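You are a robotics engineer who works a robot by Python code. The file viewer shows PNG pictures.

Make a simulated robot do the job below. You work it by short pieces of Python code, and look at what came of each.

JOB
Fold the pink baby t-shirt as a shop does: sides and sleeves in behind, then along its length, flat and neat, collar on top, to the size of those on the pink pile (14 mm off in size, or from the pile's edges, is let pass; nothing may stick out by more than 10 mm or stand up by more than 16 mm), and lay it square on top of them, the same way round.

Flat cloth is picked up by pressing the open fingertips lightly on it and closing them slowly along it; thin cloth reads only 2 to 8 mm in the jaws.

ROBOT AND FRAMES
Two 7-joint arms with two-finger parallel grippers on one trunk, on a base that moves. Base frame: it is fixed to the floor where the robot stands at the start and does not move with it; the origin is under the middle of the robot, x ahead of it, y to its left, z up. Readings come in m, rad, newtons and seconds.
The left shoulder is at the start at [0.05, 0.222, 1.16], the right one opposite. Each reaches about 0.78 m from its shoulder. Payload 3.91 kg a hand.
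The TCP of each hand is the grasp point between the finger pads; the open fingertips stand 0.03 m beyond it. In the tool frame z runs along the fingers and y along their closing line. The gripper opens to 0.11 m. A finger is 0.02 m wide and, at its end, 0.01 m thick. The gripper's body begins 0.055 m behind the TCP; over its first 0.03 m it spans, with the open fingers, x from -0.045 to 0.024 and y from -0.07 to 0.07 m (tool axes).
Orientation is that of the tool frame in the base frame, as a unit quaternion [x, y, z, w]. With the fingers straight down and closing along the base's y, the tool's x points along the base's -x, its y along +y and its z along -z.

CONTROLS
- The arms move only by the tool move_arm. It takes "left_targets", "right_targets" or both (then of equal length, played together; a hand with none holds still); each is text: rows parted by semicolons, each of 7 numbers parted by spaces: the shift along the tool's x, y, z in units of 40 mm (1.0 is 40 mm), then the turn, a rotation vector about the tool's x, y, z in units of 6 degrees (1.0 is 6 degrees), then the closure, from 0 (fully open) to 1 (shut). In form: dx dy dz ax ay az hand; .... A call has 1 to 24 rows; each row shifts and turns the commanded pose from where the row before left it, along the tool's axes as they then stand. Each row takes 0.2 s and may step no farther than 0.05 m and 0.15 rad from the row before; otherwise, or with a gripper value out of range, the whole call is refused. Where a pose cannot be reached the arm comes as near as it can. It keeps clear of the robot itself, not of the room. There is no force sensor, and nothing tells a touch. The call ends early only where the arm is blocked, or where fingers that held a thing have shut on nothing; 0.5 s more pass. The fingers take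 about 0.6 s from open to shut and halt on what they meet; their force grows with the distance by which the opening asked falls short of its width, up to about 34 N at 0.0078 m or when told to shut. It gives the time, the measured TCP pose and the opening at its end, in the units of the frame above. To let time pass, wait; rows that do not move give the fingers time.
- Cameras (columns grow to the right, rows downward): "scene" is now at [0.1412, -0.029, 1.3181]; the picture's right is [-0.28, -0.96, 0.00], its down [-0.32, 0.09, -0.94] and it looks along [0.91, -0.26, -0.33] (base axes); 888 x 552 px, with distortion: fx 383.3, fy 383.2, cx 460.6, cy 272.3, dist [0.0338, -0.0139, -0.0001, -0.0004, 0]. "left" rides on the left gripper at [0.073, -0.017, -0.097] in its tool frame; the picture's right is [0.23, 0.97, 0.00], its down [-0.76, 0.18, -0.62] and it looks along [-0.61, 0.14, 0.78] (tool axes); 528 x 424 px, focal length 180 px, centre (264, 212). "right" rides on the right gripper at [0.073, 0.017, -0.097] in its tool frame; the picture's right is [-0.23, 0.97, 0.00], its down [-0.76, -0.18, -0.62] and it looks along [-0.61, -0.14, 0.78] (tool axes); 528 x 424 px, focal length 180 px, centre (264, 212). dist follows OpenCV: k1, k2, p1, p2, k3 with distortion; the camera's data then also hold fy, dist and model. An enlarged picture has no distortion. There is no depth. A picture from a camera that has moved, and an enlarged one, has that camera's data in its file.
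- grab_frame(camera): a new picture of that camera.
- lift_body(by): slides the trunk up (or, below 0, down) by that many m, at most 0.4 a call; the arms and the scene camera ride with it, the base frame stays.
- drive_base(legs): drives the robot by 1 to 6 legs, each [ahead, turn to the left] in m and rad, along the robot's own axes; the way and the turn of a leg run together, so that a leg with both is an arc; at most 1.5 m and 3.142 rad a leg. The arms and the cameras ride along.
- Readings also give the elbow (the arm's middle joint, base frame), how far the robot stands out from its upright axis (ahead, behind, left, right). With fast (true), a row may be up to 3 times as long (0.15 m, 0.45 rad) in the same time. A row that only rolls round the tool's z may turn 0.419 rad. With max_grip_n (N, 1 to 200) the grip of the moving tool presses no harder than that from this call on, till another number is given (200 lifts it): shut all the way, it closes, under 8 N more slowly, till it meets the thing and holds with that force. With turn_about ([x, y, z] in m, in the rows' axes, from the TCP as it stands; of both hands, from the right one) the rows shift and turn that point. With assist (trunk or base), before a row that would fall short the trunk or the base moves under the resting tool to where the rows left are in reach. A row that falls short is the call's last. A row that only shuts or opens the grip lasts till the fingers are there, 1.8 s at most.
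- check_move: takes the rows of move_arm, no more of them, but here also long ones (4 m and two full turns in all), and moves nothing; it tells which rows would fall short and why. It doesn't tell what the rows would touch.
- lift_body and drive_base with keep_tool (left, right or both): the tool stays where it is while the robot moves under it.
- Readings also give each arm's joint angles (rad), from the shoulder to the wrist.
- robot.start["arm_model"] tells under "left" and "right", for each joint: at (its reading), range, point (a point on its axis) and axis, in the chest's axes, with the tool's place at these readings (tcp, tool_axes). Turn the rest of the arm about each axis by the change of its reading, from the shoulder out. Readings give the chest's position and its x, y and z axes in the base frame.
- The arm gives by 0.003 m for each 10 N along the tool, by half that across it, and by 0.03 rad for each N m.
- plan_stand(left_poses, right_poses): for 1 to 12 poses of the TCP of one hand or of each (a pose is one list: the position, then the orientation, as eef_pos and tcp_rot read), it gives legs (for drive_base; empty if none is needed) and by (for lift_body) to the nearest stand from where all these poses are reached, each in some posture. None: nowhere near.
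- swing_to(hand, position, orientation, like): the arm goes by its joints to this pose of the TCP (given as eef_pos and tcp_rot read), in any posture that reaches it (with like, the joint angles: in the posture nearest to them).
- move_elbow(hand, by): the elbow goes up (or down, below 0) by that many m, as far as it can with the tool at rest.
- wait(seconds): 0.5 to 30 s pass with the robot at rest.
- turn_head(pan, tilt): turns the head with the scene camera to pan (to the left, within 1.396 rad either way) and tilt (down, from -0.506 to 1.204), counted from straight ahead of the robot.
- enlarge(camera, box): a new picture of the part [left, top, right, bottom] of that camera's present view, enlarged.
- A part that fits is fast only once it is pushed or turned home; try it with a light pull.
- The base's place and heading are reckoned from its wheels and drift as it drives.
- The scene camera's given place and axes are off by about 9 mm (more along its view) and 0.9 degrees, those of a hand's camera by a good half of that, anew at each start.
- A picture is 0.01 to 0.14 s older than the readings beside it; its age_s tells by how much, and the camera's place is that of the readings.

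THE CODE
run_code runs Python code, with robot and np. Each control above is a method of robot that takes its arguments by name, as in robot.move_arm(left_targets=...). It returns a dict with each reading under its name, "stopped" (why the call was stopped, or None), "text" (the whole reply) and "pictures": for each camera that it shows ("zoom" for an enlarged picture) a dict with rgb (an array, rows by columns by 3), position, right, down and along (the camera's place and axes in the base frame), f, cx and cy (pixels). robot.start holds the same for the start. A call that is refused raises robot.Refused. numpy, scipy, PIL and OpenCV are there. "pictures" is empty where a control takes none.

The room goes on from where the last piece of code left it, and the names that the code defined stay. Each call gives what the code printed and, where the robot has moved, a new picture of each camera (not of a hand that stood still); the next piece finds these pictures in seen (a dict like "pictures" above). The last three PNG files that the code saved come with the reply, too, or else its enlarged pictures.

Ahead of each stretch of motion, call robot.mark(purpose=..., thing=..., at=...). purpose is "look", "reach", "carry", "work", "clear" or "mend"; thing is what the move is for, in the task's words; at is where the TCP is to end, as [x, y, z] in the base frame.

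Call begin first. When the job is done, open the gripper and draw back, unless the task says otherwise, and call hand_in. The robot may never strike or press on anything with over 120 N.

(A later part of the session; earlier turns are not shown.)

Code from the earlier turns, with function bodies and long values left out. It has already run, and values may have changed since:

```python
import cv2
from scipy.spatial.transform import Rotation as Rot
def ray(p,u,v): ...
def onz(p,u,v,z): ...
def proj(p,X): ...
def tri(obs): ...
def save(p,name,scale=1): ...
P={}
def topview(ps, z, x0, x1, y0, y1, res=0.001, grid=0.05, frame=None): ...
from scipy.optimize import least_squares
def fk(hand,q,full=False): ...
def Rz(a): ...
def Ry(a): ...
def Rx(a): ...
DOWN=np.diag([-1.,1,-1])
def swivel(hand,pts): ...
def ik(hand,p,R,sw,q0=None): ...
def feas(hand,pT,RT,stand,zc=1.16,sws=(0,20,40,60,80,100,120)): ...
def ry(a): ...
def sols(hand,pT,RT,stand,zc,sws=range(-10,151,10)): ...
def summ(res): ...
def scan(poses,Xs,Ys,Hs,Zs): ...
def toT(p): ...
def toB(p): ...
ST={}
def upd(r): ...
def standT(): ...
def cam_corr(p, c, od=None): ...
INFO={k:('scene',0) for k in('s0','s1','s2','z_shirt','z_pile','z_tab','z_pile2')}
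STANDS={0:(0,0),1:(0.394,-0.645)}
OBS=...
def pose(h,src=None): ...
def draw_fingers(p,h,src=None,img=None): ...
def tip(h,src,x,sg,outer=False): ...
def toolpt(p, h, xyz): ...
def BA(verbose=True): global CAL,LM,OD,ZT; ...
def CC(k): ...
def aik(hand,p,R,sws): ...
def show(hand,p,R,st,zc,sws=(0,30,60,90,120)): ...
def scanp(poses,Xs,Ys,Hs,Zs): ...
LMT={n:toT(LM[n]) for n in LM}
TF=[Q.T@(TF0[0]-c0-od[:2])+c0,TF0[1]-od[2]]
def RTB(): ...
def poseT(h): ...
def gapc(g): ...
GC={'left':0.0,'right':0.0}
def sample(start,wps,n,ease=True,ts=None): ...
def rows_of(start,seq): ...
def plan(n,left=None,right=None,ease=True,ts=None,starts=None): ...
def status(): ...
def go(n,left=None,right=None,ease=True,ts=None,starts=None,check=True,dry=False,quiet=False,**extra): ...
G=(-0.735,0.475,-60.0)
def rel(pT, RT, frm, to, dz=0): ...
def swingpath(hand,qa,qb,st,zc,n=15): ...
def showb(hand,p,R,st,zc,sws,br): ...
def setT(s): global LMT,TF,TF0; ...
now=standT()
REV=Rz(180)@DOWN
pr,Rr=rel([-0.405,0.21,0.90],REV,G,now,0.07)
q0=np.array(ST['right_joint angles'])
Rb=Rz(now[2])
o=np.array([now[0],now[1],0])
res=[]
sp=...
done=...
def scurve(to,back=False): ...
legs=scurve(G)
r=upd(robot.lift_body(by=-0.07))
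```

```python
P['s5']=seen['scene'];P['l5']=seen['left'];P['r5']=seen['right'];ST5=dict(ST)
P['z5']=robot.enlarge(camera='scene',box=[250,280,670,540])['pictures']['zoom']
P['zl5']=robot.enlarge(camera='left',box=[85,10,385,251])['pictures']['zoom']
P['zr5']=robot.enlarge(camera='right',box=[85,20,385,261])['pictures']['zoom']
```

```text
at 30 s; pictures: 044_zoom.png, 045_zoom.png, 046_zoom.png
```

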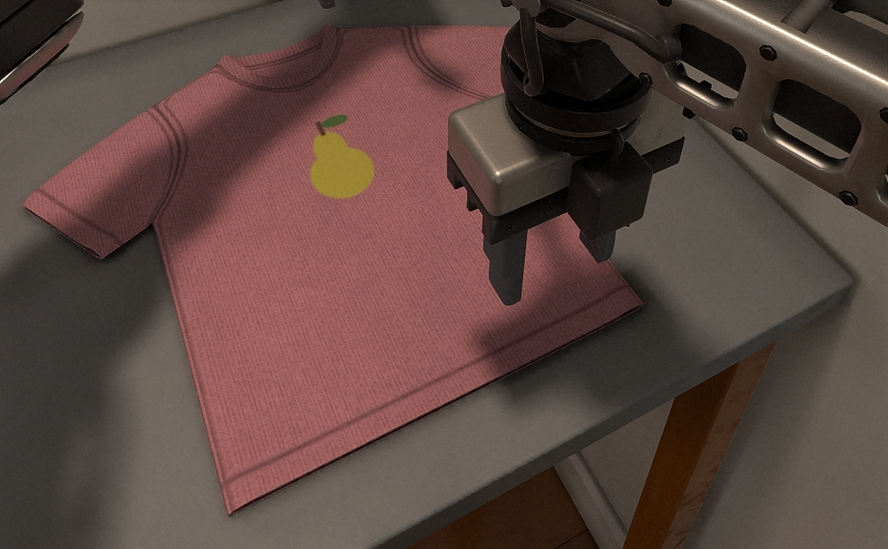

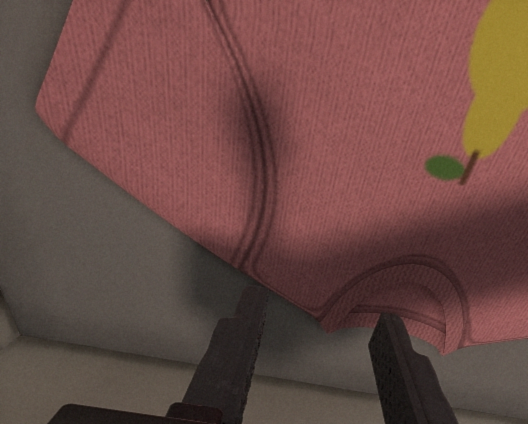

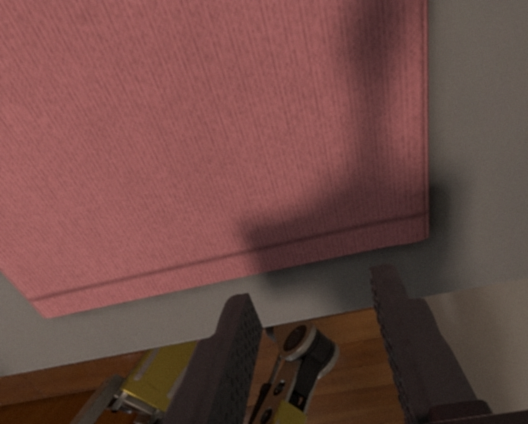

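```python
STANDS[2]=tuple(ST['chest position'][:2])
INFO.update({'z5':('scene',2),'s5':('scene',2),'zl5':('left',2),'zr5':('right',2),'l5':('left',2),'r5':('right',2)})
for n,os_ in dict(stem=[('z5',318,122),('zl5',461,184)],leaf=[('z5',335,121),('zl5',444,167)],pitN=[('z5',153,224)],slN1=[('z5',23,206)],hemN=[('z5',229,514),('zr5',48,318)],
   hemF=[('z5',643,305),('zr5',429,238)],C=[('z5',851,279),('r5',460,160)],colN=[('z5',221,56),('zl5',445,354)],slF1=[('zl5',35,107)],colF=[('zl5',326,333)],D=[('zl5',20,335)]).items():OBS[n]+=os_
OBS['colF']=[o for o in OBS['colF'] if o[0]!='z3_shirt']
BA();setT(2)
for n in LMT:print(n,LMT[n])
print(standT());status()
def CT(p,cam): return cam_corr(p,CAL[cam])
def overlay(img,pts,x1,y1,res,col=(0,255,0),closed=True):
    a=np.array([[(y1-p[1])/res,(x1-p[0])/res] for p in pts])
    cv2.polylines(img,[np.round(a*16).astype(np.int32)],closed,col,1,cv2.LINE_AA,4)
def foot(p,R,g):
    return [[np.array(p)+R@np.array([x,sg*y,0.03]) for x,y in((-.01,g/2),(.01,g/2),(.01,g/2+.01),(-.01,g/2+.01))] for sg in(1,-1)]
a=topview([CT(P['l5'],'left'),CT(P['zl5'],'left')],0.8,-0.24,-0.03,0.10,0.36,res=0.0004,grid=0.02,frame=TF)
for f in foot([-0.108,0.2,0.83],DOWN,0.05):overlay(a,f,-0.03,0.36,0.0004)
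b=topview([CT(P['r5'],'right'),CT(P['zr5'],'right')],0.8,-0.49,-0.28,0.10,0.43,res=0.0004,grid=0.02,frame=TF)
for f in foot([-0.403,0.2,0.83],DOWN,0.05):overlay(b,f,-0.28,0.43,0.0004)
save(a,'a.png');save(b,'b.png')
```

```text
resid A z_tab [0.1997 4.5833]
  resid A s2 [-0.0248 -2.0422]
  resid B z3_tab [-3.1818 -1.288 ]
  resid B z_r [-1.0685  3.7256]
  resid B s2 [ 0.8795 -1.6512]
  resid D z_shirt [ 3.8318 -0.4577]
  resid hemF z_shirt [ 3.1147 -0.5374]
  resid hemF zr5 [ 1.1366 -3.2337]
  resid hemN zr5 [-2.0825 -4.6078]
  resid psL z3_pile [-0.0961  4.5105]
  known z4_lh [ 5.6032 -1.6491]
  known z4_lh [6.3131 2.1261]
cost 50.3578494258781 zt 0.7965056283785539 +- 0.0009134825802726193
{'scene': array([ 0.0101, -0.0035,  0.0115, -0.0003,  0.0091,  0.0111]), 'left': array([-0.0023, -0.0031,  0.0013,  0.0012, -0.0053,  0.0015]), 'right': array([ 0.0001, -0.0032,  0.011 ,  0.0014,  0.0053,  0.0019])}
{0: None, 1: array([ 0.0059,  0.001 , -0.0077,  0.394 , -0.645 ]), 2: array([ 0.0046,  0.0014, -0.013 ,  0.5858, -0.5735])}
A [-0.3102  0.7806  0.7966]
B [-0.4598  0.6313  0.7959]
C [-0.4598  0.0034  0.7966]
D [0.     0.     0.7963]
E [-0.0008  0.7805  0.7965]
hemF [-0.4162  0.1453  0.8046]
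hemN [-0.415   0.4103  0.7999]
colN [-0.0589  0.3243  0.8013]
colF [-0.0575  0.2285  0.7994]
stem [-0.1702  0.2758  0.8017]
leaf [-0.1755  0.2629  0.8019]
pitF [-0.2099  0.1395  0.8003]
pitN [-0.2101  0.4117  0.8008]
slN1 [-0.1535  0.4925  0.802 ]
slF1 [-0.1559  0.0609  0.803 ]
pcL [-0.2464  0.6804  0.848 ]
pcR [-0.2469  0.5958  0.8518]
psL [-0.222   0.716   0.8533]
pleaf [-0.1354  0.6482  0.8552]
pbL [-0.2497  0.6829  0.8071]
pbR [-0.2525  0.5975  0.8107]
(np.float64(-0.735261937664622), np.float64(0.47655726484599326), np.float64(-60.307616457856916))
stand [ -0.735   0.477 -60.308] zc 1.1603 out [0.6, 0.29, 0.48, 0.29] t 29.8
left [-0.1127  0.2107  0.9014] z [ 0.003 -0.002 -1.   ] y [ 0.004  1.    -0.002] gap 0.0499 E [-0.256  0.458  1.043] sw 50 [ 0.979  0.7   -0.593  1.049  0.89  -1.778  1.096]
right [-0.403   0.2119  0.9012] z [-0.003 -0.    -1.   ] y [ 0.003 -1.     0.   ] gap 0.0499 E [-0.681  0.134  1.091] sw 76 [ 1.318 -0.271 -1.501  1.127 -1.848  1.592  0.335]
at 30 s; pictures: a.png, b.png
```

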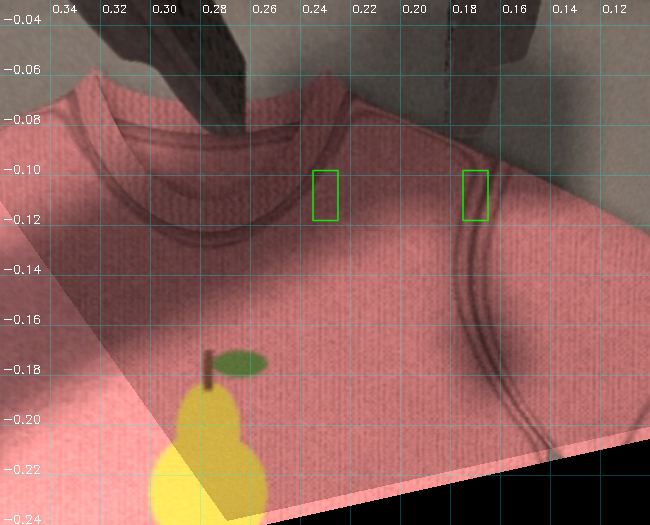

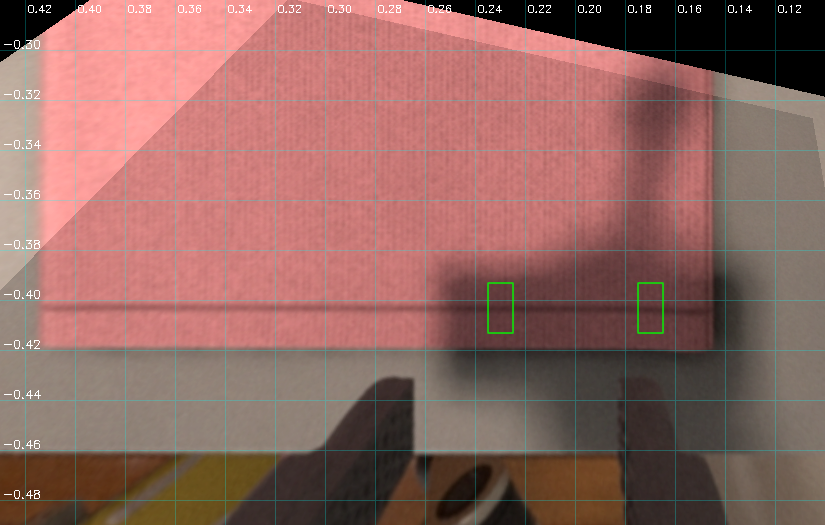

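```python
c50=gapc(0.05)
A=np.array([-0.107,0.1995]);B=np.array([-0.404,0.2015])
robot.mark(purpose="reach", thing="pink baby t-shirt", at=list(toB([*A,0.828])))
go(8,left=[([*A,0.845],DOWN,c50),([*A,0.829],DOWN,c50)],right=[([*B,0.845],REV,c50),([*B,0.829],REV,c50)],ts=[0,0.6,1])
z=robot.enlarge(camera='left',box=[165,100,365,260]);z=robot.enlarge(camera='right',box=[165,100,365,260])
```

```text
["left joints allow a turn about the tool's z of: [4.014, -2.094]", "right joints allow a turn about the tool's z of: [2.793, -3.142]"]
stand [ -0.735   0.477 -60.308] zc 1.1607 out [0.61, 0.29, 0.46, 0.29] t 31.6
left [-0.1071  0.1997  0.8324] z [ 0.006 -0.002 -1.   ] y [ 0.002  1.    -0.002] gap 0.0499 E [-0.271  0.437  1.028] sw 50 [ 0.951  0.604 -0.62   0.826  0.833 -1.59   1.012]
right [-0.4038  0.2015  0.8322] z [ 0.  0. -1.] y [ 0.003 -1.     0.   ] gap 0.0499 E [-0.684  0.145  1.061] sw 76 [ 1.21  -0.281 -1.59   1.007 -1.908  1.457  0.258]
at 32 s; pictures: scene, right, left, 049_zoom.png, 050_zoom.png
```

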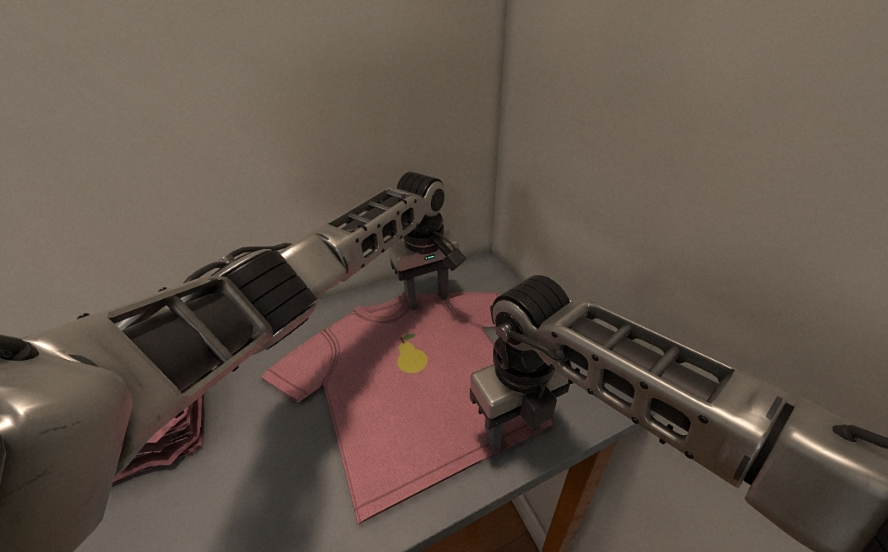

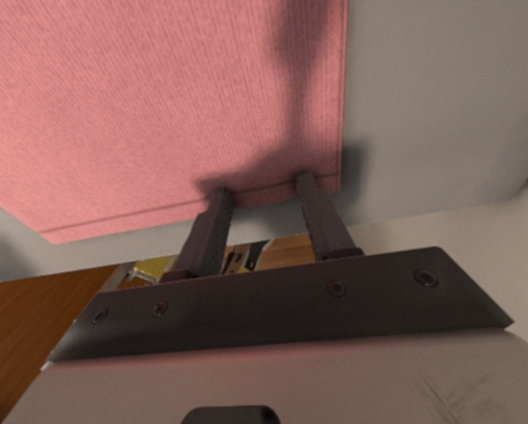

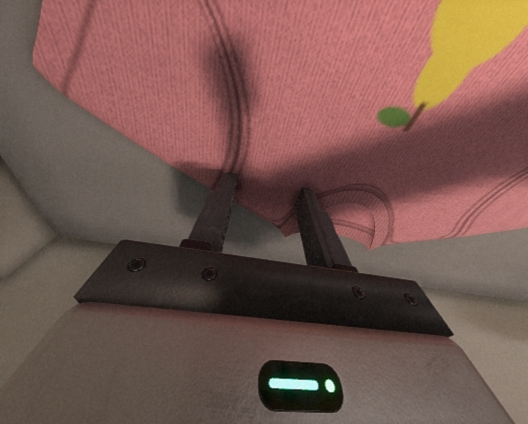

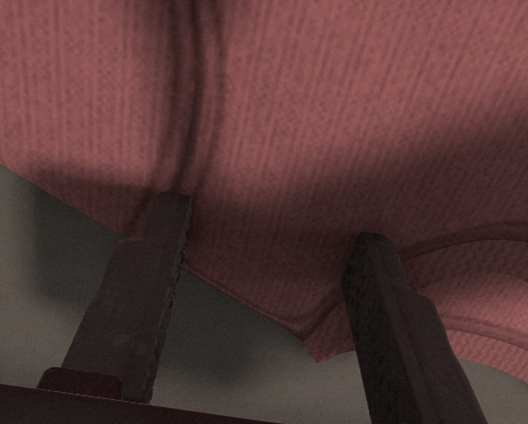

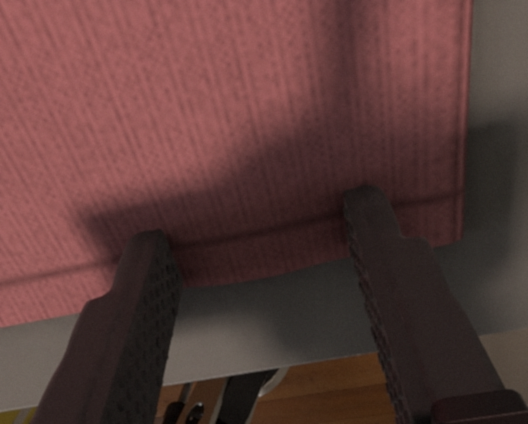

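```python
def close_rows(gaps,dz=0.0):
    n=len(gaps);return ';'.join('0 0 %.4f 0 0 0 %.4f'%(dz/0.04/n,gapc(g)) for g in gaps)
rows=close_rows([0.045,0.04,0.035,0.03,0.025,0.02,0.015,0.0,0.0])
robot.mark(purpose="reach", thing="pink baby t-shirt", at=list(toB([*A,0.832])))
r=upd(robot.move_arm(left_targets=rows,right_targets=rows));GC['left']=GC['right']=1.0;status()
z=robot.enlarge(camera='left',box=[165,100,365,260]);z=robot.enlarge(camera='right',box=[165,100,365,260]);z=robot.enlarge(camera='scene',box=[420,380,600,491])
```

```text
stand [ -0.735   0.477 -60.308] zc 1.1604 out [0.61, 0.29, 0.46, 0.29] t 39.8
left [-0.1066  0.1992  0.8325] z [ 0.004 -0.005 -1.   ] y [ 0.003  1.    -0.005] gap 0.0054 E [-0.271  0.436  1.028] sw 50 [ 0.955  0.602 -0.618  0.82   0.833 -1.59   1.009]
right [-0.4042  0.202   0.8323] z [ 0.008  0.001 -1.   ] y [ 0.004 -1.    -0.001] gap 0.0056 E [-0.685  0.144  1.06 ] sw 76 [ 1.208 -0.272 -1.59   1.023 -1.909  1.452  0.264]
at 40 s; pictures: scene, right, left, 053_zoom.png, 054_zoom.png, 055_zoom.png
```

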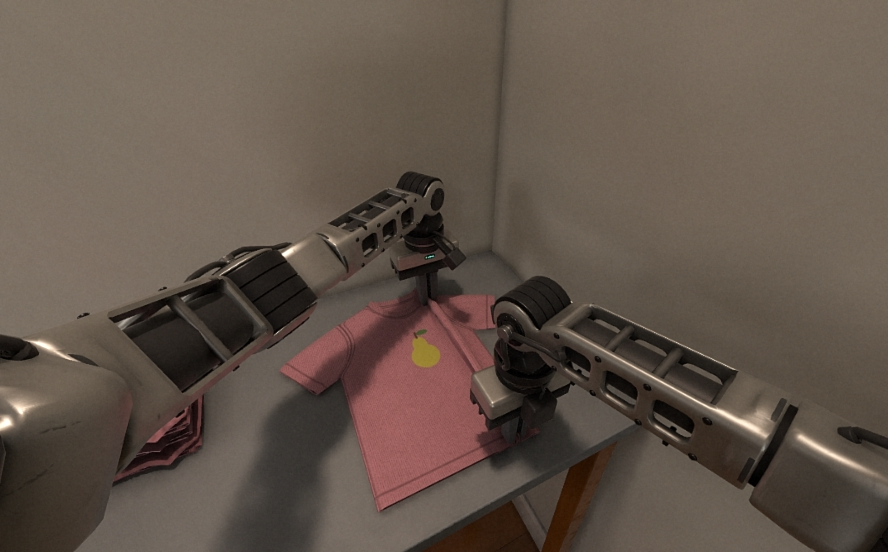

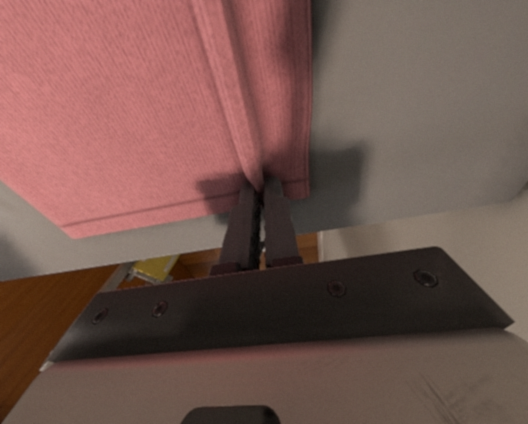

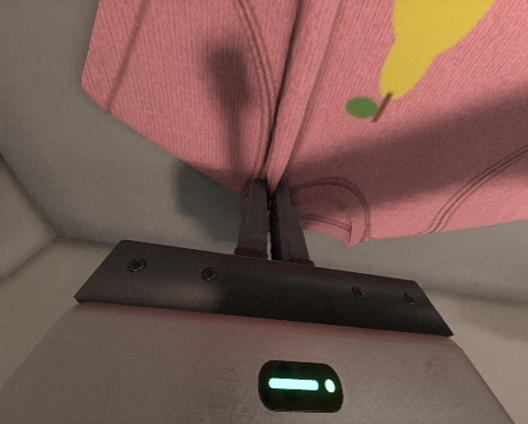

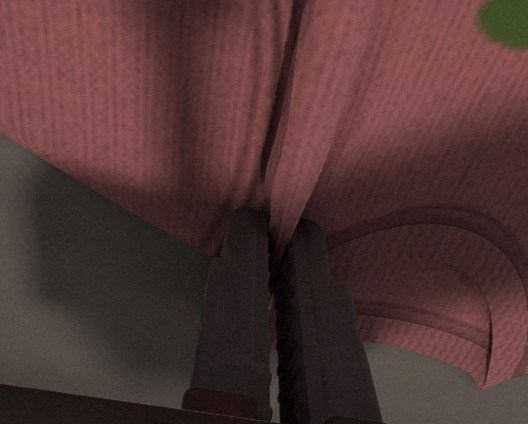

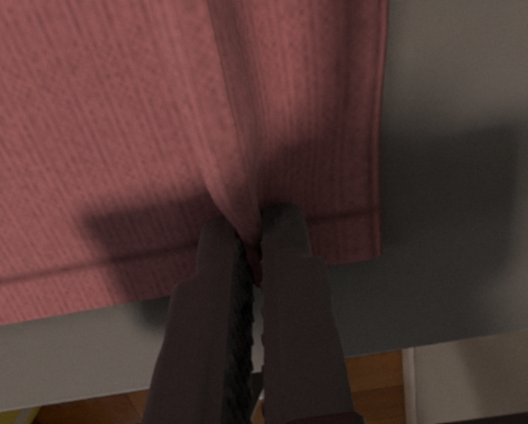

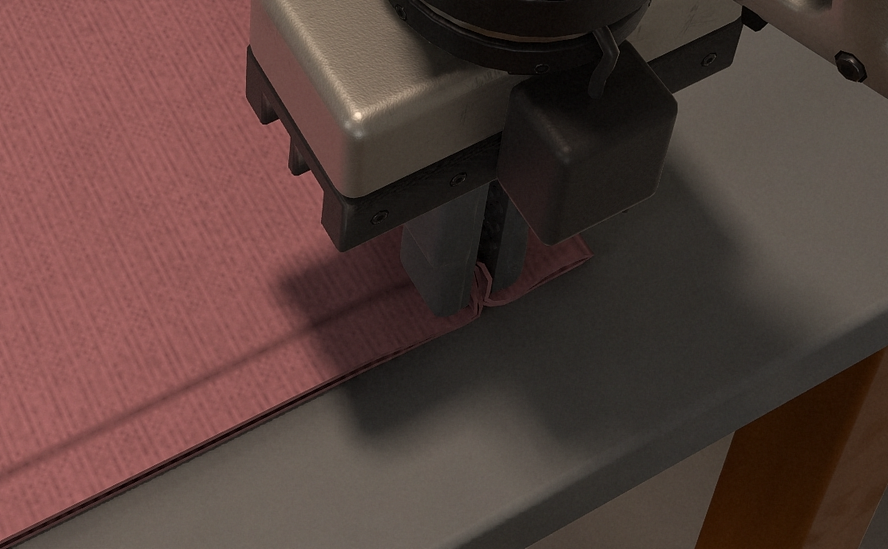

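```python
def zoom(cam,box,name=None,gain=1.6,scale=1):
    p=robot.enlarge(camera=cam,box=[int(v) for v in box])['pictures']['zoom']
    if name:save(np.clip(p['rgb']*gain,0,255).astype(np.uint8),name,scale)
    return p
zoom('scene',[485,415,555,458],'a.png',2.2)
Lst=(-0.77,0.64,-55)
for st in((-0.78,0.60,-55),(-0.78,0.63,-52),(-0.80,0.62,-50),(-0.76,0.63,-58)):
  for zc in(1.16,1.23):
    print(st,zc)
    for nm,Y,z,roll in(('hang',0.20,1.12,0),('mid',0.34,0.98,10),('lay',0.49,0.85,20)):
        o=[]
        for h,X,R0,br in(('left',-0.175,DOWN,-1),('right',-0.472,REV,1)):
            for pt in(0,15,30,45):
                rs=[r for r in sols(h,[X,Y,z],Rx(-roll)@Ry(-pt)@R0,st,zc) if r[1][5]*br>0 and r[1][1]<1.5]
                if rs:o.append('%s p%d %s'%(h[0],pt,summ(rs)))
        print('   ',nm,o)
```

```text
(-0.78, 0.6, -55) 1.16
    hang ['l p45 -10..140 D0.56', 'r p0 80..140 D0.54', 'r p15 50..120 D0.49', 'r p30 30..120 D0.45', 'r p45 0..120 D0.41']
    mid ['l p0 30..130 D0.50', 'l p15 20..120 D0.47', 'l p30 -10..130 D0.44', 'l p45 -10..130 D0.42', 'r p0 70..140 D0.47', 'r p15 50..140 D0.42', 'r p30 30..140 D0.37', 'r p45 30..140 D0.34']
    lay ['l p0 0..110 D0.44', 'l p15 -10..110 D0.39', 'l p30 -10..110 D0.37', 'l p45 -10..120 D0.35', 'r p30 60..80 D0.41', 'r p45 90..100 D0.39']
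(-0.78, 0.6, -55) 1.23
    hang ['l p30 -10..140 D0.57', 'l p45 -10..140 D0.55', 'r p0 60..150 D0.52', 'r p15 40..130 D0.48', 'r p30 20..130 D0.44', 'r p45 0..130 D0.40']
    mid ['l p0 -10..130 D0.51', 'l p15 -10..130 D0.47', 'l p30 -10..130 D0.45', 'l p45 -10..130 D0.43', 'r p0 50..140 D0.47', 'r p15 30..150 D0.42', 'r p30 40..150 D0.38', 'r p45 50..150 D0.35']
    lay ['l p0 -10..130 D0.46', 'l p15 -10..120 D0.42', 'l p30 -10..120 D0.40', 'l p45 -10..130 D0.39', 'r p15 50..60 D0.48', 'r p30 70..80 D0.45', 'r p45 10..30 D0.43']
(-0.78, 0.63, -52) 1.16
    hang ['r p0 80..140 D0.54', 'r p15 50..120 D0.50', 'r p30 30..120 D0.46', 'r p45 0..120 D0.42']
    mid ['l p0 -10..130 D0.53', 'l p15 -10..130 D0.50', 'l p30 -10..130 D0.47', 'l p45 -10..130 D0.45', 'r p0 70..140 D0.46', 'r p15 50..140 D0.41', 'r p30 30..130 D0.37', 'r p45 30..140 D0.33']
    lay ['l p0 -10..120 D0.45', 'l p15 -10..120 D0.41', 'l p30 -10..120 D0.39', 'l p45 -10..120 D0.37', 'r p15 50..90 D0.44', 'r p30 60..110 D0.40', 'r p45 10..110 D0.38']
(-0.78, 0.63, -52) 1.23
    hang ['r p0 60..150 D0.52', 'r p15 40..130 D0.48', 'r p30 20..130 D0.44', 'r p45 -10..130 D0.41']
    mid ['l p0 -10..130 D0.54', 'l p15 -10..130 D0.50', 'l p30 -10..130 D0.48', 'l p45 -10..130 D0.47', 'r p0 50..150 D0.46', 'r p15 30..150 D0.42', 'r p30 30..150 D0.38', 'r p45 40..140 D0.35']
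    lay ['l p0 -10..130 D0.48', 'l p15 -10..130 D0.44', 'l p30 -10..130 D0.42', 'l p45 -10..130 D0.41', 'r p15 50..90 D0.46', 'r p30 70..100 D0.43', 'r p45 0..20 D0.42']
(-0.8, 0.62, -50) 1.16
    hang ['r p0 70..140 D0.54', 'r p15 50..120 D0.50', 'r p30 30..120 D0.46', 'r p45 0..120 D0.42']
    mid ['l p0 -10..130 D0.55', 'l p15 -10..130 D0.51', 'l p30 -10..130 D0.48', 'l p45 -10..130 D0.46', 'r p0 70..150 D0.47', 'r p15 50..140 D0.42', 'r p30 30..140 D0.38', 'r p45 30..140 D0.34']
    lay ['l p0 -10..120 D0.47', 'l p15 -10..120 D0.43', 'l p30 -10..120 D0.40', 'l p45 -10..120 D0.39', 'r p15 50..90 D0.45', 'r p30 60..100 D0.42', 'r p45 20..110 D0.39']
(-0.8, 0.62, -50) 1.23
    hang ['r p0 60..150 D0.53', 'r p15 40..140 D0.49', 'r p30 10..130 D0.44', 'r p45 0..130 D0.41']
    mid ['l p0 -10..140 D0.55', 'l p15 -10..130 D0.52', 'l p30 -10..130 D0.49', 'l p45 -10..130 D0.48', 'r p0 50..150 D0.47', 'r p15 30..150 D0.43', 'r p30 30..150 D0.39', 'r p45 40..150 D0.36']
    lay ['l p0 -10..130 D0.50', 'l p15 -10..130 D0.46', 'l p30 -10..130 D0.44', 'l p45 -10..130 D0.43', 'r p15 50..80 D0.48', 'r p30 70..100 D0.45', 'r p45 10..20 D0.43']
(-0.76, 0.63, -58) 1.16
    hang ['l p45 -10..140 D0.57', 'r p0 70..140 D0.55', 'r p15 50..130 D0.50', 'r p30 30..120 D0.46', 'r p45 0..120 D0.43']
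    mid ['l p0 30..130 D0.50', 'l p15 30..120 D0.46', 'l p30 -10..130 D0.44', 'l p45 -10..130 D0.42', 'r p0 70..140 D0.46', 'r p15 50..140 D0.41', 'r p30 30..140 D0.37', 'r p45 20..140 D0.34']
    lay ['l p0 0..110 D0.42', 'l p15 -10..110 D0.38', 'l p30 -10..110 D0.35', 'l p45 -10..120 D0.34', 'r p15 50..80 D0.43', 'r p30 60..100 D0.39', 'r p45 0..110 D0.37']
(-0.76, 0.63, -58) 1.23
    hang ['l p30 -10..140 D0.58', 'l p45 -10..140 D0.56', 'r p0 60..150 D0.53', 'r p15 40..140 D0.49', 'r p30 10..130 D0.45', 'r p45 -10..130 D0.42']
    mid ['l p0 -10..130 D0.50', 'l p15 -10..130 D0.47', 'l p30 -10..130 D0.44', 'l p45 -10..130 D0.43', 'r p0 50..140 D0.46', 'r p15 30..150 D0.42', 'r p30 30..150 D0.38', 'r p45 30..140 D0.35']
    lay ['l p0 -10..120 D0.45', 'l p15 -10..120 D0.41', 'l p30 -10..120 D0.39', 'l p45 -10..130 D0.39', 'r p15 50..80 D0.46', 'r p30 70..90 D0.43', 'r p45 -10..20 D0.41']
at 40 s; pictures: a.png
```

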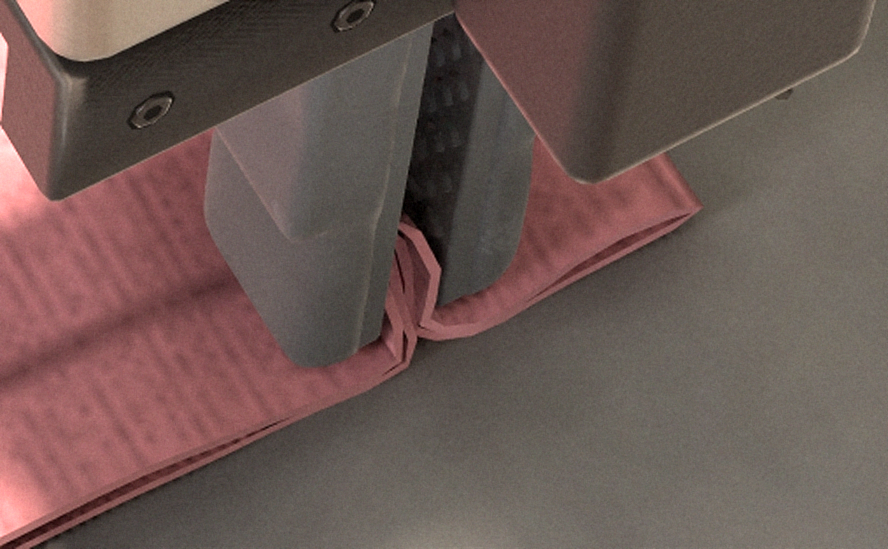

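```python
robot.mark(purpose="work", thing="pink baby t-shirt", at=list(toB([A[0]-0.01,A[1],0.95])))
go(9,left=[([A[0]-0.01,A[1],0.955],DOWN,1)],right=[([B[0]-0.011,B[1],0.955],REV,1)])
zoom('scene',[260,230,660,478],'a.png',1.5)
```

```text
["left joints allow a turn about the tool's z of: [4.189, -1.92]", "right joints allow a turn about the tool's z of: [2.793, -3.316]"]
stand [ -0.735   0.477 -60.308] zc 1.1603 out [0.61, 0.29, 0.47, 0.29] t 42.1
left [-0.1167  0.1989  0.951 ] z [-0.     0.003 -1.   ] y [-0.003  1.     0.003] gap 0.005 E [-0.255  0.439  1.062] sw 46 [ 1.082  0.665 -0.569  1.037  0.86  -1.897  1.107]
right [-0.4138  0.2006  0.9515] z [-0.012  0.001 -1.   ] y [-0.004 -1.    -0.001] gap 0.0053 E [-0.688  0.119  1.118] sw 77 [ 1.414 -0.222 -1.442  1.203 -1.768  1.676  0.361]
at 43 s; pictures: scene, right, left, a.png
```

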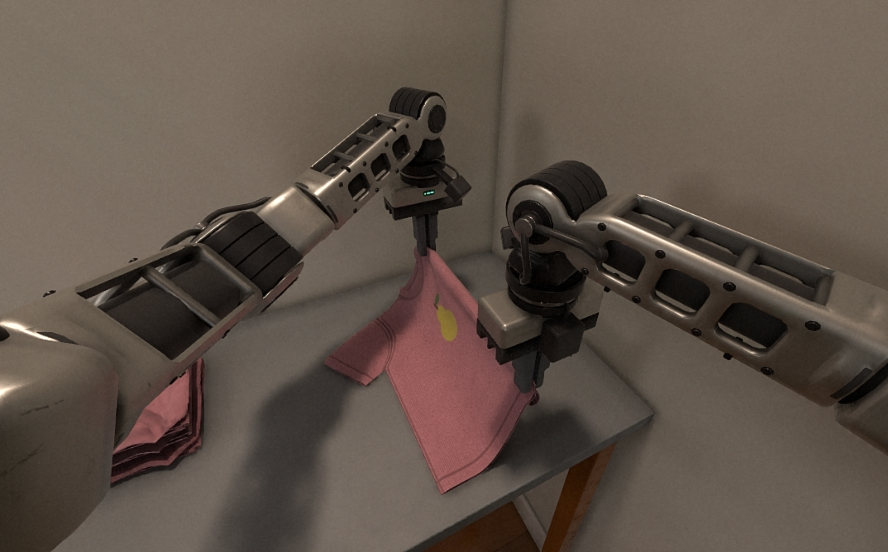

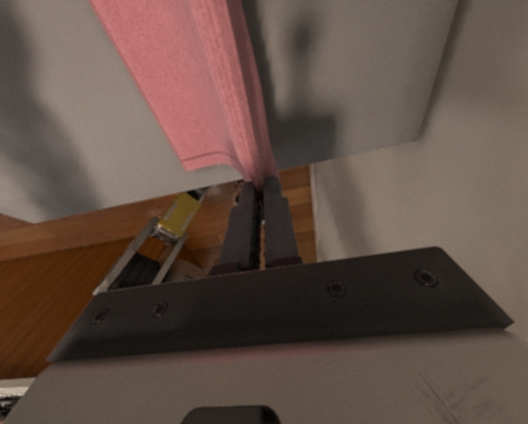

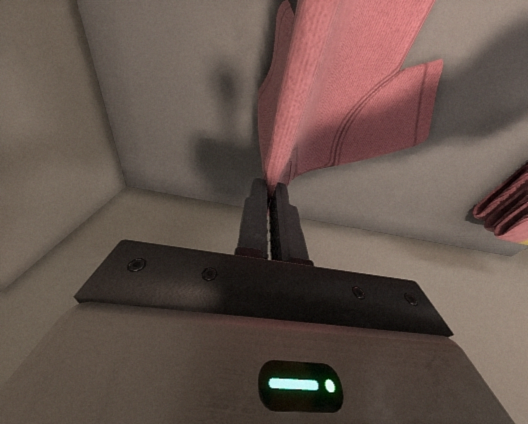

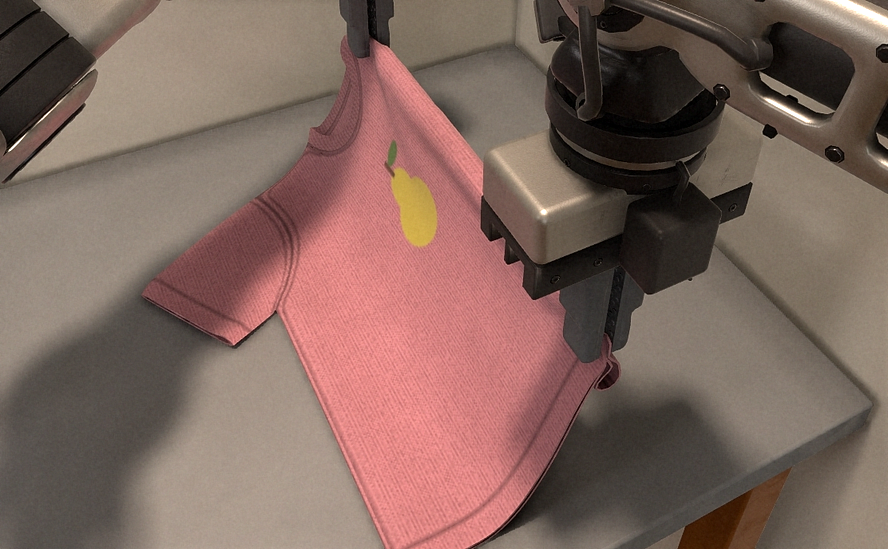

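```python
robot.mark(purpose="work", thing="pink baby t-shirt", at=list(toB([-0.172,0.20,1.125])))
r=upd(robot.drive_base(legs=[[-0.07,0.0]]));print(r['text'].split('\n')[-1])
r=upd(robot.lift_body(by=0.07));status()
dX=-0.066
go(10,left=[([A[0]+dX,0.205,1.125],DOWN,1)],right=[([B[0]+dX,0.205,1.125],REV,1)])
```

```text
head pan, tilt: [0.602, 0.649]
stand [ -0.768   0.536 -60.136] zc 1.2301 out [0.61, 0.29, 0.47, 0.29] t 46.2
left [-0.1522  0.2616  1.0193] z [-0.001  0.006 -1.   ] y [-0.004  1.     0.006] gap 0.005 E [-0.291  0.501  1.131] sw 46 [ 1.077  0.665 -0.565  1.038  0.857 -1.897  1.107]
right [-0.4486  0.2624  1.0206] z [-0.012  0.001 -1.   ] y [-0.002 -1.    -0.001] gap 0.0053 E [-0.723  0.181  1.188] sw 78 [ 1.415 -0.223 -1.445  1.201 -1.766  1.672  0.36 ]
["left joints allow a turn about the tool's z of: [4.189, -1.92]", "right joints allow a turn about the tool's z of: [2.793, -3.142]"]
stand [ -0.768   0.536 -60.136] zc 1.2306 out [0.65, 0.29, 0.42, 0.29] t 49.5
left [-0.1733  0.2049  1.1262] z [-0.001  0.006 -1.   ] y [-0.004  1.     0.006] gap 0.005 E [-0.31   0.433  1.206] sw 40 [ 1.421  0.471 -0.63   0.761  0.78  -2.018  1.089]
right [-0.471   0.2052  1.1256] z [-0.001 -0.002 -1.   ] y [-0.004 -1.     0.002] gap 0.0053 E [-0.75   0.154  1.263] sw 86 [ 1.67  -0.096 -1.407  1.194 -1.536  1.752  0.257]
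at 50 s; pictures: scene, right, left
```

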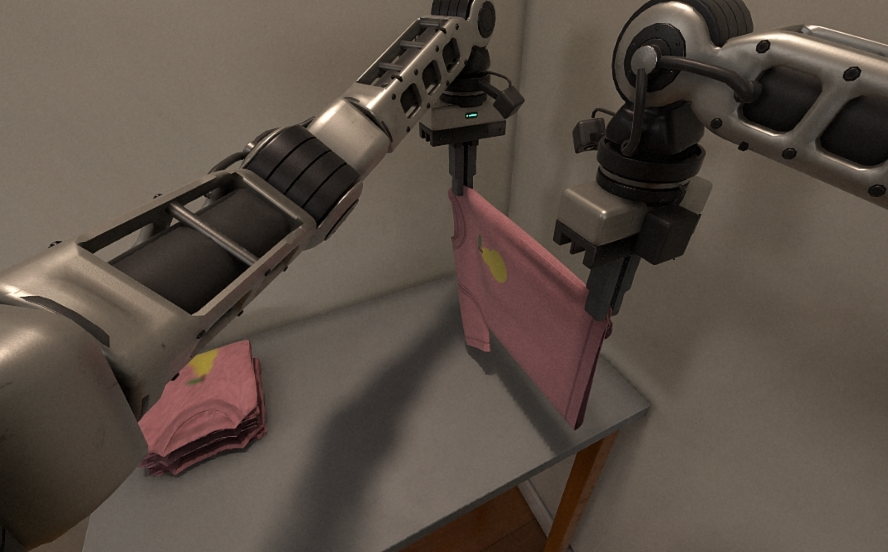

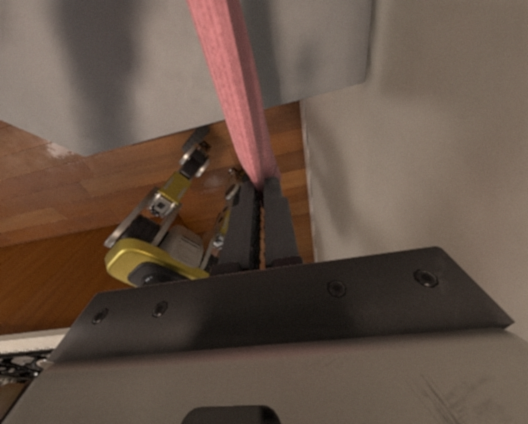

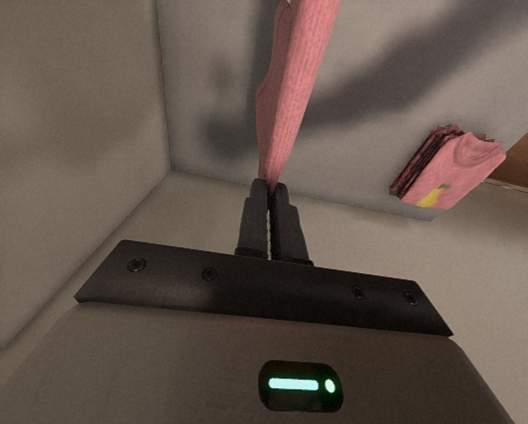

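```python
P['s6']=seen['scene']
z=zoom('scene',[400,170,840,443],'a.png',1.6);P['z6']=z
def onY(p,u,v,Y):
    o,d=ray(p,u,v);oT=toT(o);dT=RTB().T@d;return oT+dT*(Y-oT[1])/dT[1]
def onX(p,u,v,X):
    o,d=ray(p,u,v);oT=toT(o);dT=RTB().T@d;return oT+dT*(X-oT[0])/dT[0]
def onZ(p,u,v,z): return toT(onz(p,u,v,z))
s=CT(P['s6'],'scene')
for n,(u,v) in dict(tip1=(466,344),tip2=(490,351),hemlow=(577,429),hemtop=(608,320),pit=(487,330)).items():print(n,onY(s,u,v,0.207))
print(onZ(s,650,406,0.80))
```

```text
tip1 [-0.1937  0.207   0.7778]
tip2 [-0.283   0.207   0.8484]
hemlow [-0.4878  0.207   0.9175]
hemtop [-0.4837  0.207   1.0971]
pit [-0.2697  0.207   0.887 ]
[-0.4626  0.01    0.8   ]
at 50 s; pictures: a.png
```

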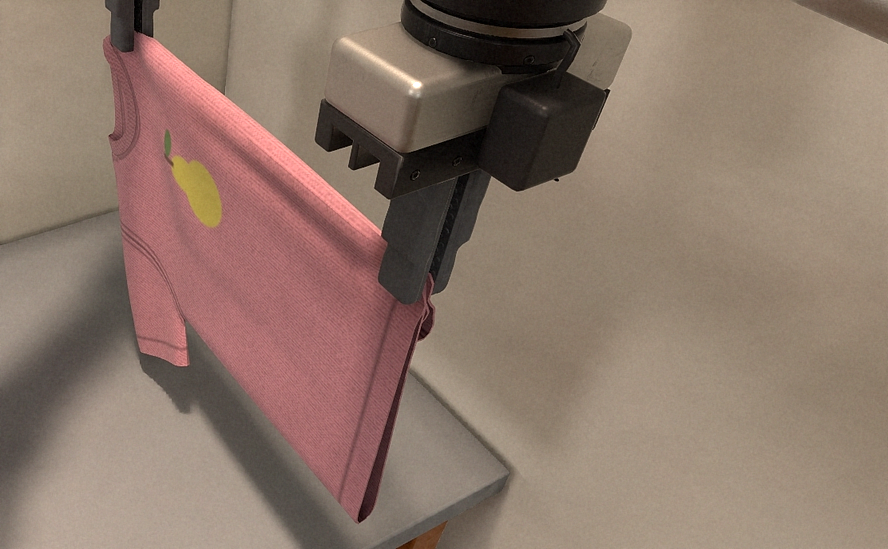

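```python
XA,XB=A[0]+dX,B[0]+dX
def both(path,pl=0,pr=0):
    L=[([XA,y,z],Rx(-ro)@Ry(-(w[0] if w else 0))@DOWN,1) for y,z,ro,*w in path]
    R=[([XB,y,z],Rx(-ro)@Ry(-(w[1] if w else 0))@REV,1) for y,z,ro,*w in path]
    return dict(left=L,right=R)
path=[(0.235,1.102,0),(0.29,1.068,3),(0.365,1.0,8)]
robot.mark(purpose="work", thing="pink baby t-shirt", at=list(toB([XA,0.365,1.0])))
go(13,**both(path))
zoom('scene',[300,200,740,473],'a.png',1.6)
```

```text
["left joints allow a turn about the tool's z of: [4.189, -1.745]", "right joints allow a turn about the tool's z of: [2.269, -3.665]"]
stand [ -0.768   0.536 -60.136] zc 1.2308 out [0.5, 0.29, 0.56, 0.29] t 53.2
left [-0.172   0.3643  0.9992] z [ 0.001 -0.145 -0.989] y [ 0.005  0.989 -0.145] gap 0.005 E [-0.269  0.663  1.159] sw 75 [ 0.773  1.216 -0.693  1.595  1.36  -1.545  1.293]
right [-0.4696  0.3647  1.0004] z [ 0.001 -0.139 -0.99 ] y [ 0.005 -0.99   0.139] gap 0.0038 E [-0.695  0.211  1.21 ] sw 90 [ 1.499 -0.365 -1.656  1.422 -1.731  1.595  0.742]
at 54 s; pictures: scene, right, left, a.png
```

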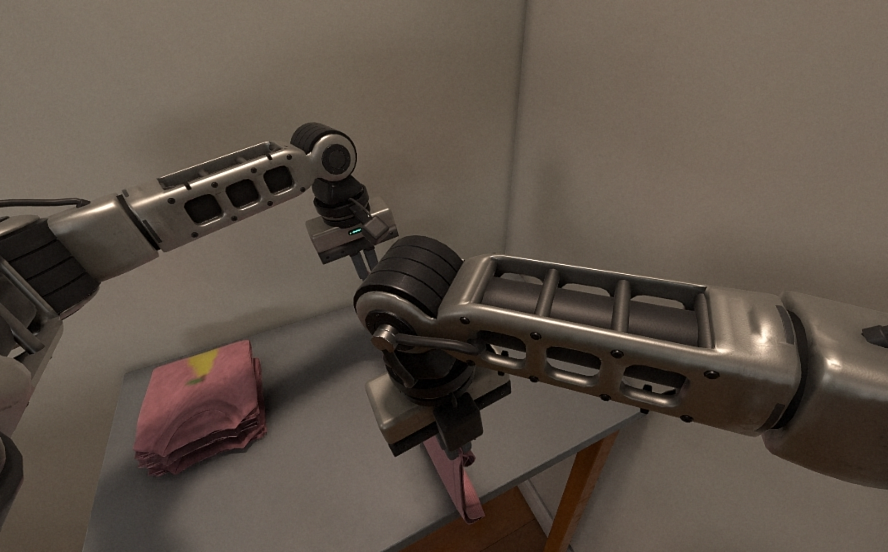

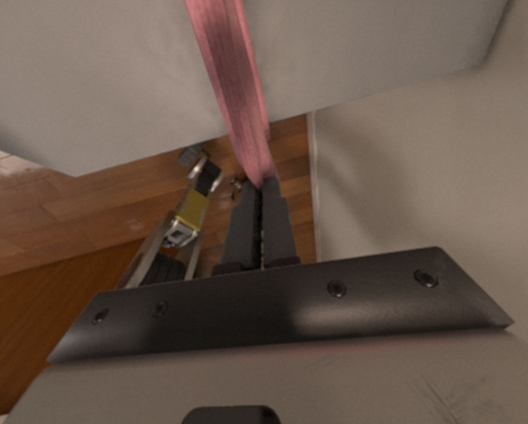

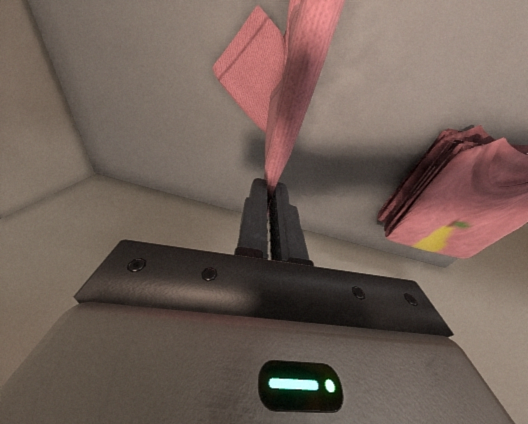

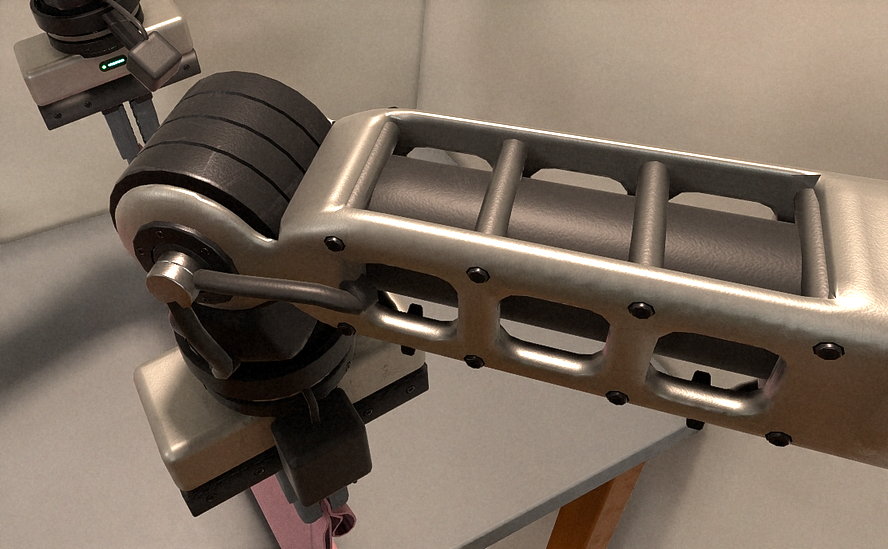

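```python
P['l7']=seen['left'];P['s7']=seen['scene']
zoom('scene',[390,420,540,540],'a.png',2.0)
zoom('right',[170,40,370,200],'b.png',1.5,2)
l=CT(P['l7'],'left')
print(onZ(l,213,69,0.803),onZ(l,258,6,0.803))
```

```text
[-0.2312  0.2493  0.803 ] [-0.2976  0.2973  0.803 ]
at 54 s; pictures: a.png, b.png
```

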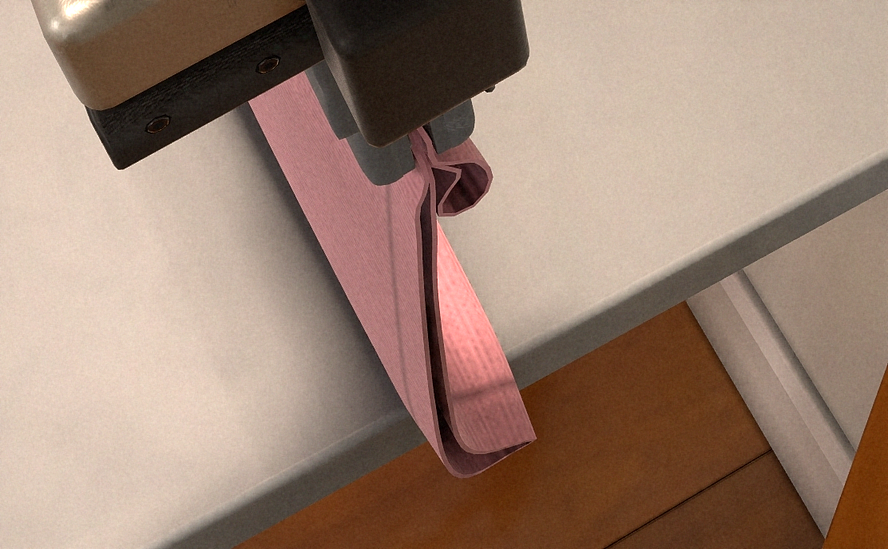

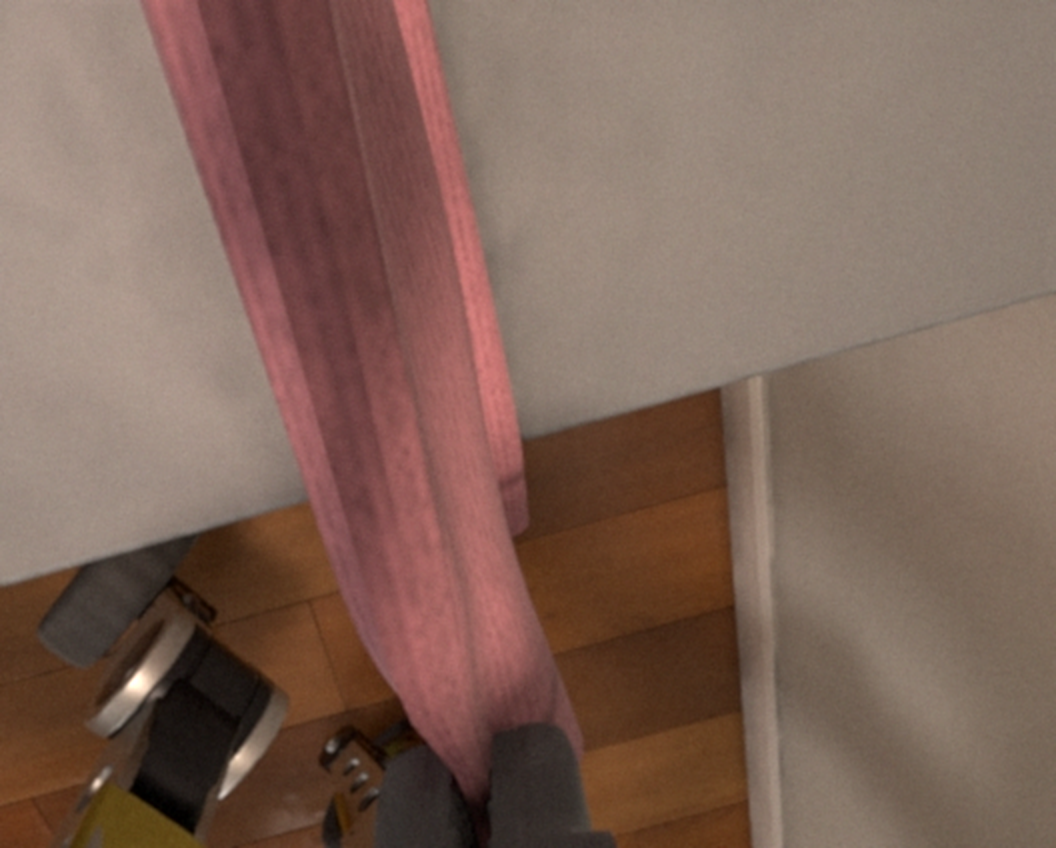

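```python
def okp(h,p,R,st,zc):
    br=-1 if h=='left' else 1
    return [r for r in sols(h,p,R,st,zc) if r[1][5]*br>0 and r[1][1]<1.5]
print(standT())
for X in(-0.74,-0.78,-0.82):
 for Y in(0.64,0.68,0.72):
  for H in(-55,-47,-40):
    o=[]
    for y,z,ro in((0.365,1.0,8),(0.53,0.85,20)):
        for h,x,R0 in(('left',XA,DOWN),('right',XB,REV)):
            rs=okp(h,[x,y,z],Rx(-ro)@R0,(X,Y,H),1.23)
            o.append(summ(rs)+(' j2 %.2f'%max(r[1][1] for r in rs if r[0]>=50) if h=='right' and any(r[0]>=50 for r in rs) else ''))
    if not any(s.startswith('--') for s in o):print(X,Y,H,o,np.round(scurve((X,Y,H),True),2).tolist())
```

```text
(np.float64(-0.767636196974316), np.float64(0.5360606036947393), np.float64(-60.13572911931767))
-0.74 0.64 -47 ['-10..140 D0.52', '70..140 D0.41 j2 0.19', '-10..130 D0.45', '40..80 D0.47 j2 -0.28'] [[-0.06, -1.67], [-0.06, 1.9]]
-0.74 0.64 -40 ['-10..140 D0.55', '70..140 D0.38 j2 0.34', '-10..130 D0.47', '50..100 D0.45 j2 -0.18'] [[-0.06, -1.73], [-0.06, 2.08]]
-0.74 0.68 -55 ['-10..130 D0.52', '60..150 D0.44 j2 0.09', '-10..130 D0.44', '40..80 D0.48 j2 -0.30'] [[-0.08, -1.47], [-0.08, 1.56]]
-0.74 0.68 -47 ['-10..140 D0.55', '60..150 D0.41 j2 0.27', '-10..130 D0.47', '40..100 D0.46 j2 -0.18'] [[-0.08, -1.53], [-0.08, 1.76]]
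-0.74 0.68 -40 ['-10..140 D0.58', '70..140 D0.39 j2 0.43', '-10..130 D0.49', '50..120 D0.44 j2 -0.08'] [[-0.08, -1.59], [-0.08, 1.94]]
-0.74 0.72 -55 ['-10..140 D0.55', '60..150 D0.45 j2 0.14', '-10..130 D0.46', '40..100 D0.47 j2 -0.22'] [[-0.1, -1.39], [-0.1, 1.47]]
-0.74 0.72 -47 ['-10..140 D0.58', '60..150 D0.42 j2 0.33', '-10..130 D0.49', '40..120 D0.45 j2 -0.09'] [[-0.1, -1.45], [-0.1, 1.68]]
-0.78 0.64 -40 ['-10..140 D0.58', '60..150 D0.42 j2 0.24', '-10..130 D0.51', '40..90 D0.49 j2 -0.27'] [[-0.06, -0.98], [-0.06, 1.33]]
-0.78 0.68 -47 ['-10..140 D0.58', '60..150 D0.45 j2 0.15', '-10..130 D0.50', '40..90 D0.49 j2 -0.29'] [[-0.08, -0.98], [-0.08, 1.21]]
-0.78 0.72 -55 ['-10..140 D0.58', '50..150 D0.49 j2 0.01', '-10..130 D0.49', '40..80 D0.51 j2 -0.34'] [[-0.1, -0.95], [-0.1, 1.04]]
at 54 s; pictures: none, as the robot has not moved
```

```python
def arc(st,s,t):
    H=np.radians(st[2]);t=np.radians(t);c=s*np.sinc(t/2/np.pi)
    return (st[0]+c*np.cos(H+t/2),st[1]+c*np.sin(H+t/2),np.degrees(H+t))
now=standT()
for s in(0,-0.04,-0.08):
  for t in(15,22,30,38,45):
    st=arc(now,s,t);o=[]
    for h,x,R0,y,z,ro,pt in(('left',XA,DOWN,0.365,1.0,8,0),('left',XA,DOWN,0.365,1.0,8,15),('left',XA,DOWN,0.525,0.85,20,0),('right',XB,REV,0.365,1.0,8,0),('right',XB,REV,0.525,0.85,20,0),('right',XB,REV,0.52,0.85,10,10)):
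        rs=okp(h,[x,y,z],Rx(-ro)@Ry(-pt)@R0,st,1.23)
        o.append(summ(rs)+(' j2 %.2f'%max(r[1][1] for r in rs if r[0]>=50) if h=='right' and any(r[0]>=50 for r in rs) else ''))
    print(s,t,np.round(st,2),o)
```

```text
0 15 [ -0.77   0.54 -45.14] ['30..130 D0.48', '-10..130 D0.44', '-10..130 D0.45', '70..140 D0.42 j2 -0.08', '--', '--']
0 22 [ -0.77   0.54 -38.14] ['20..130 D0.51', '-10..130 D0.47', '-10..130 D0.47', '70..140 D0.40 j2 0.05', '--', '40..70 D0.47 j2 -0.32']
0 30 [ -0.77   0.54 -30.14] ['-10..140 D0.54', '-10..140 D0.50', '-10..130 D0.50', '70..140 D0.38 j2 0.21', '--', '40..90 D0.45 j2 -0.21']
0 38 [ -0.77   0.54 -22.14] ['-10..140 D0.57', '-10..140 D0.53', '-10..140 D0.52', '70..140 D0.35 j2 0.36', '50..90 D0.48 j2 -0.26', '40..110 D0.43 j2 -0.10']
0 45 [ -0.77   0.54 -15.14] ['--', '0..140 D0.56', '-10..140 D0.55', '70..130 D0.32 j2 0.51', '50..110 D0.46 j2 -0.15', '40..120 D0.42 j2 0.00']
-0.04 15 [ -0.79   0.57 -45.14] ['-10..130 D0.52', '-10..130 D0.48', '-10..130 D0.48', '60..150 D0.45 j2 -0.06', '--', '--']
-0.04 22 [ -0.79   0.57 -38.14] ['-10..140 D0.55', '-10..140 D0.51', '-10..130 D0.50', '70..150 D0.42 j2 0.08', '--', '40..80 D0.48 j2 -0.28']
-0.04 30 [ -0.8    0.56 -30.14] ['-10..140 D0.58', '-10..140 D0.54', '-10..140 D0.53', '70..140 D0.40 j2 0.24', '40..70 D0.50 j2 -0.35', '40..110 D0.46 j2 -0.17']
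-0.04 38 [ -0.8    0.56 -22.14] ['--', '-10..140 D0.57', '-10..140 D0.56', '70..140 D0.37 j2 0.40', '40..100 D0.49 j2 -0.22', '40..120 D0.44 j2 -0.05']
-0.04 45 [ -0.8    0.56 -15.14] ['--', '--', '-10..140 D0.58', '70..140 D0.35 j2 0.55', '50..120 D0.47 j2 -0.10', '40..130 D0.42 j2 0.05']
-0.08 15 [ -0.82   0.6  -45.14] ['-10..140 D0.56', '-10..130 D0.52', '-10..130 D0.51', '60..150 D0.47 j2 -0.06', '--', '40..60 D0.50 j2 -0.36']
-0.08 22 [ -0.82   0.6  -38.14] ['--', '-10..140 D0.55', '-10..140 D0.53', '60..150 D0.45 j2 0.09', '--', '40..100 D0.49 j2 -0.26']
-0.08 30 [ -0.82   0.59 -30.14] ['--', '-10..140 D0.58', '-10..140 D0.56', '70..150 D0.42 j2 0.25', '40..80 D0.51 j2 -0.32', '40..120 D0.47 j2 -0.14']
-0.08 38 [ -0.83   0.59 -22.14] ['--', '--', '--', '70..140 D0.40 j2 0.42', '40..110 D0.50 j2 -0.19', '40..130 D0.45 j2 -0.02']
-0.08 45 [ -0.83   0.58 -15.14] ['--', '--', '--', '70..140 D0.37 j2 0.57', '50..130 D0.48 j2 -0.07', '40..140 D0.44 j2 0.09']
at 54 s; pictures: none, as the robot has not moved
```

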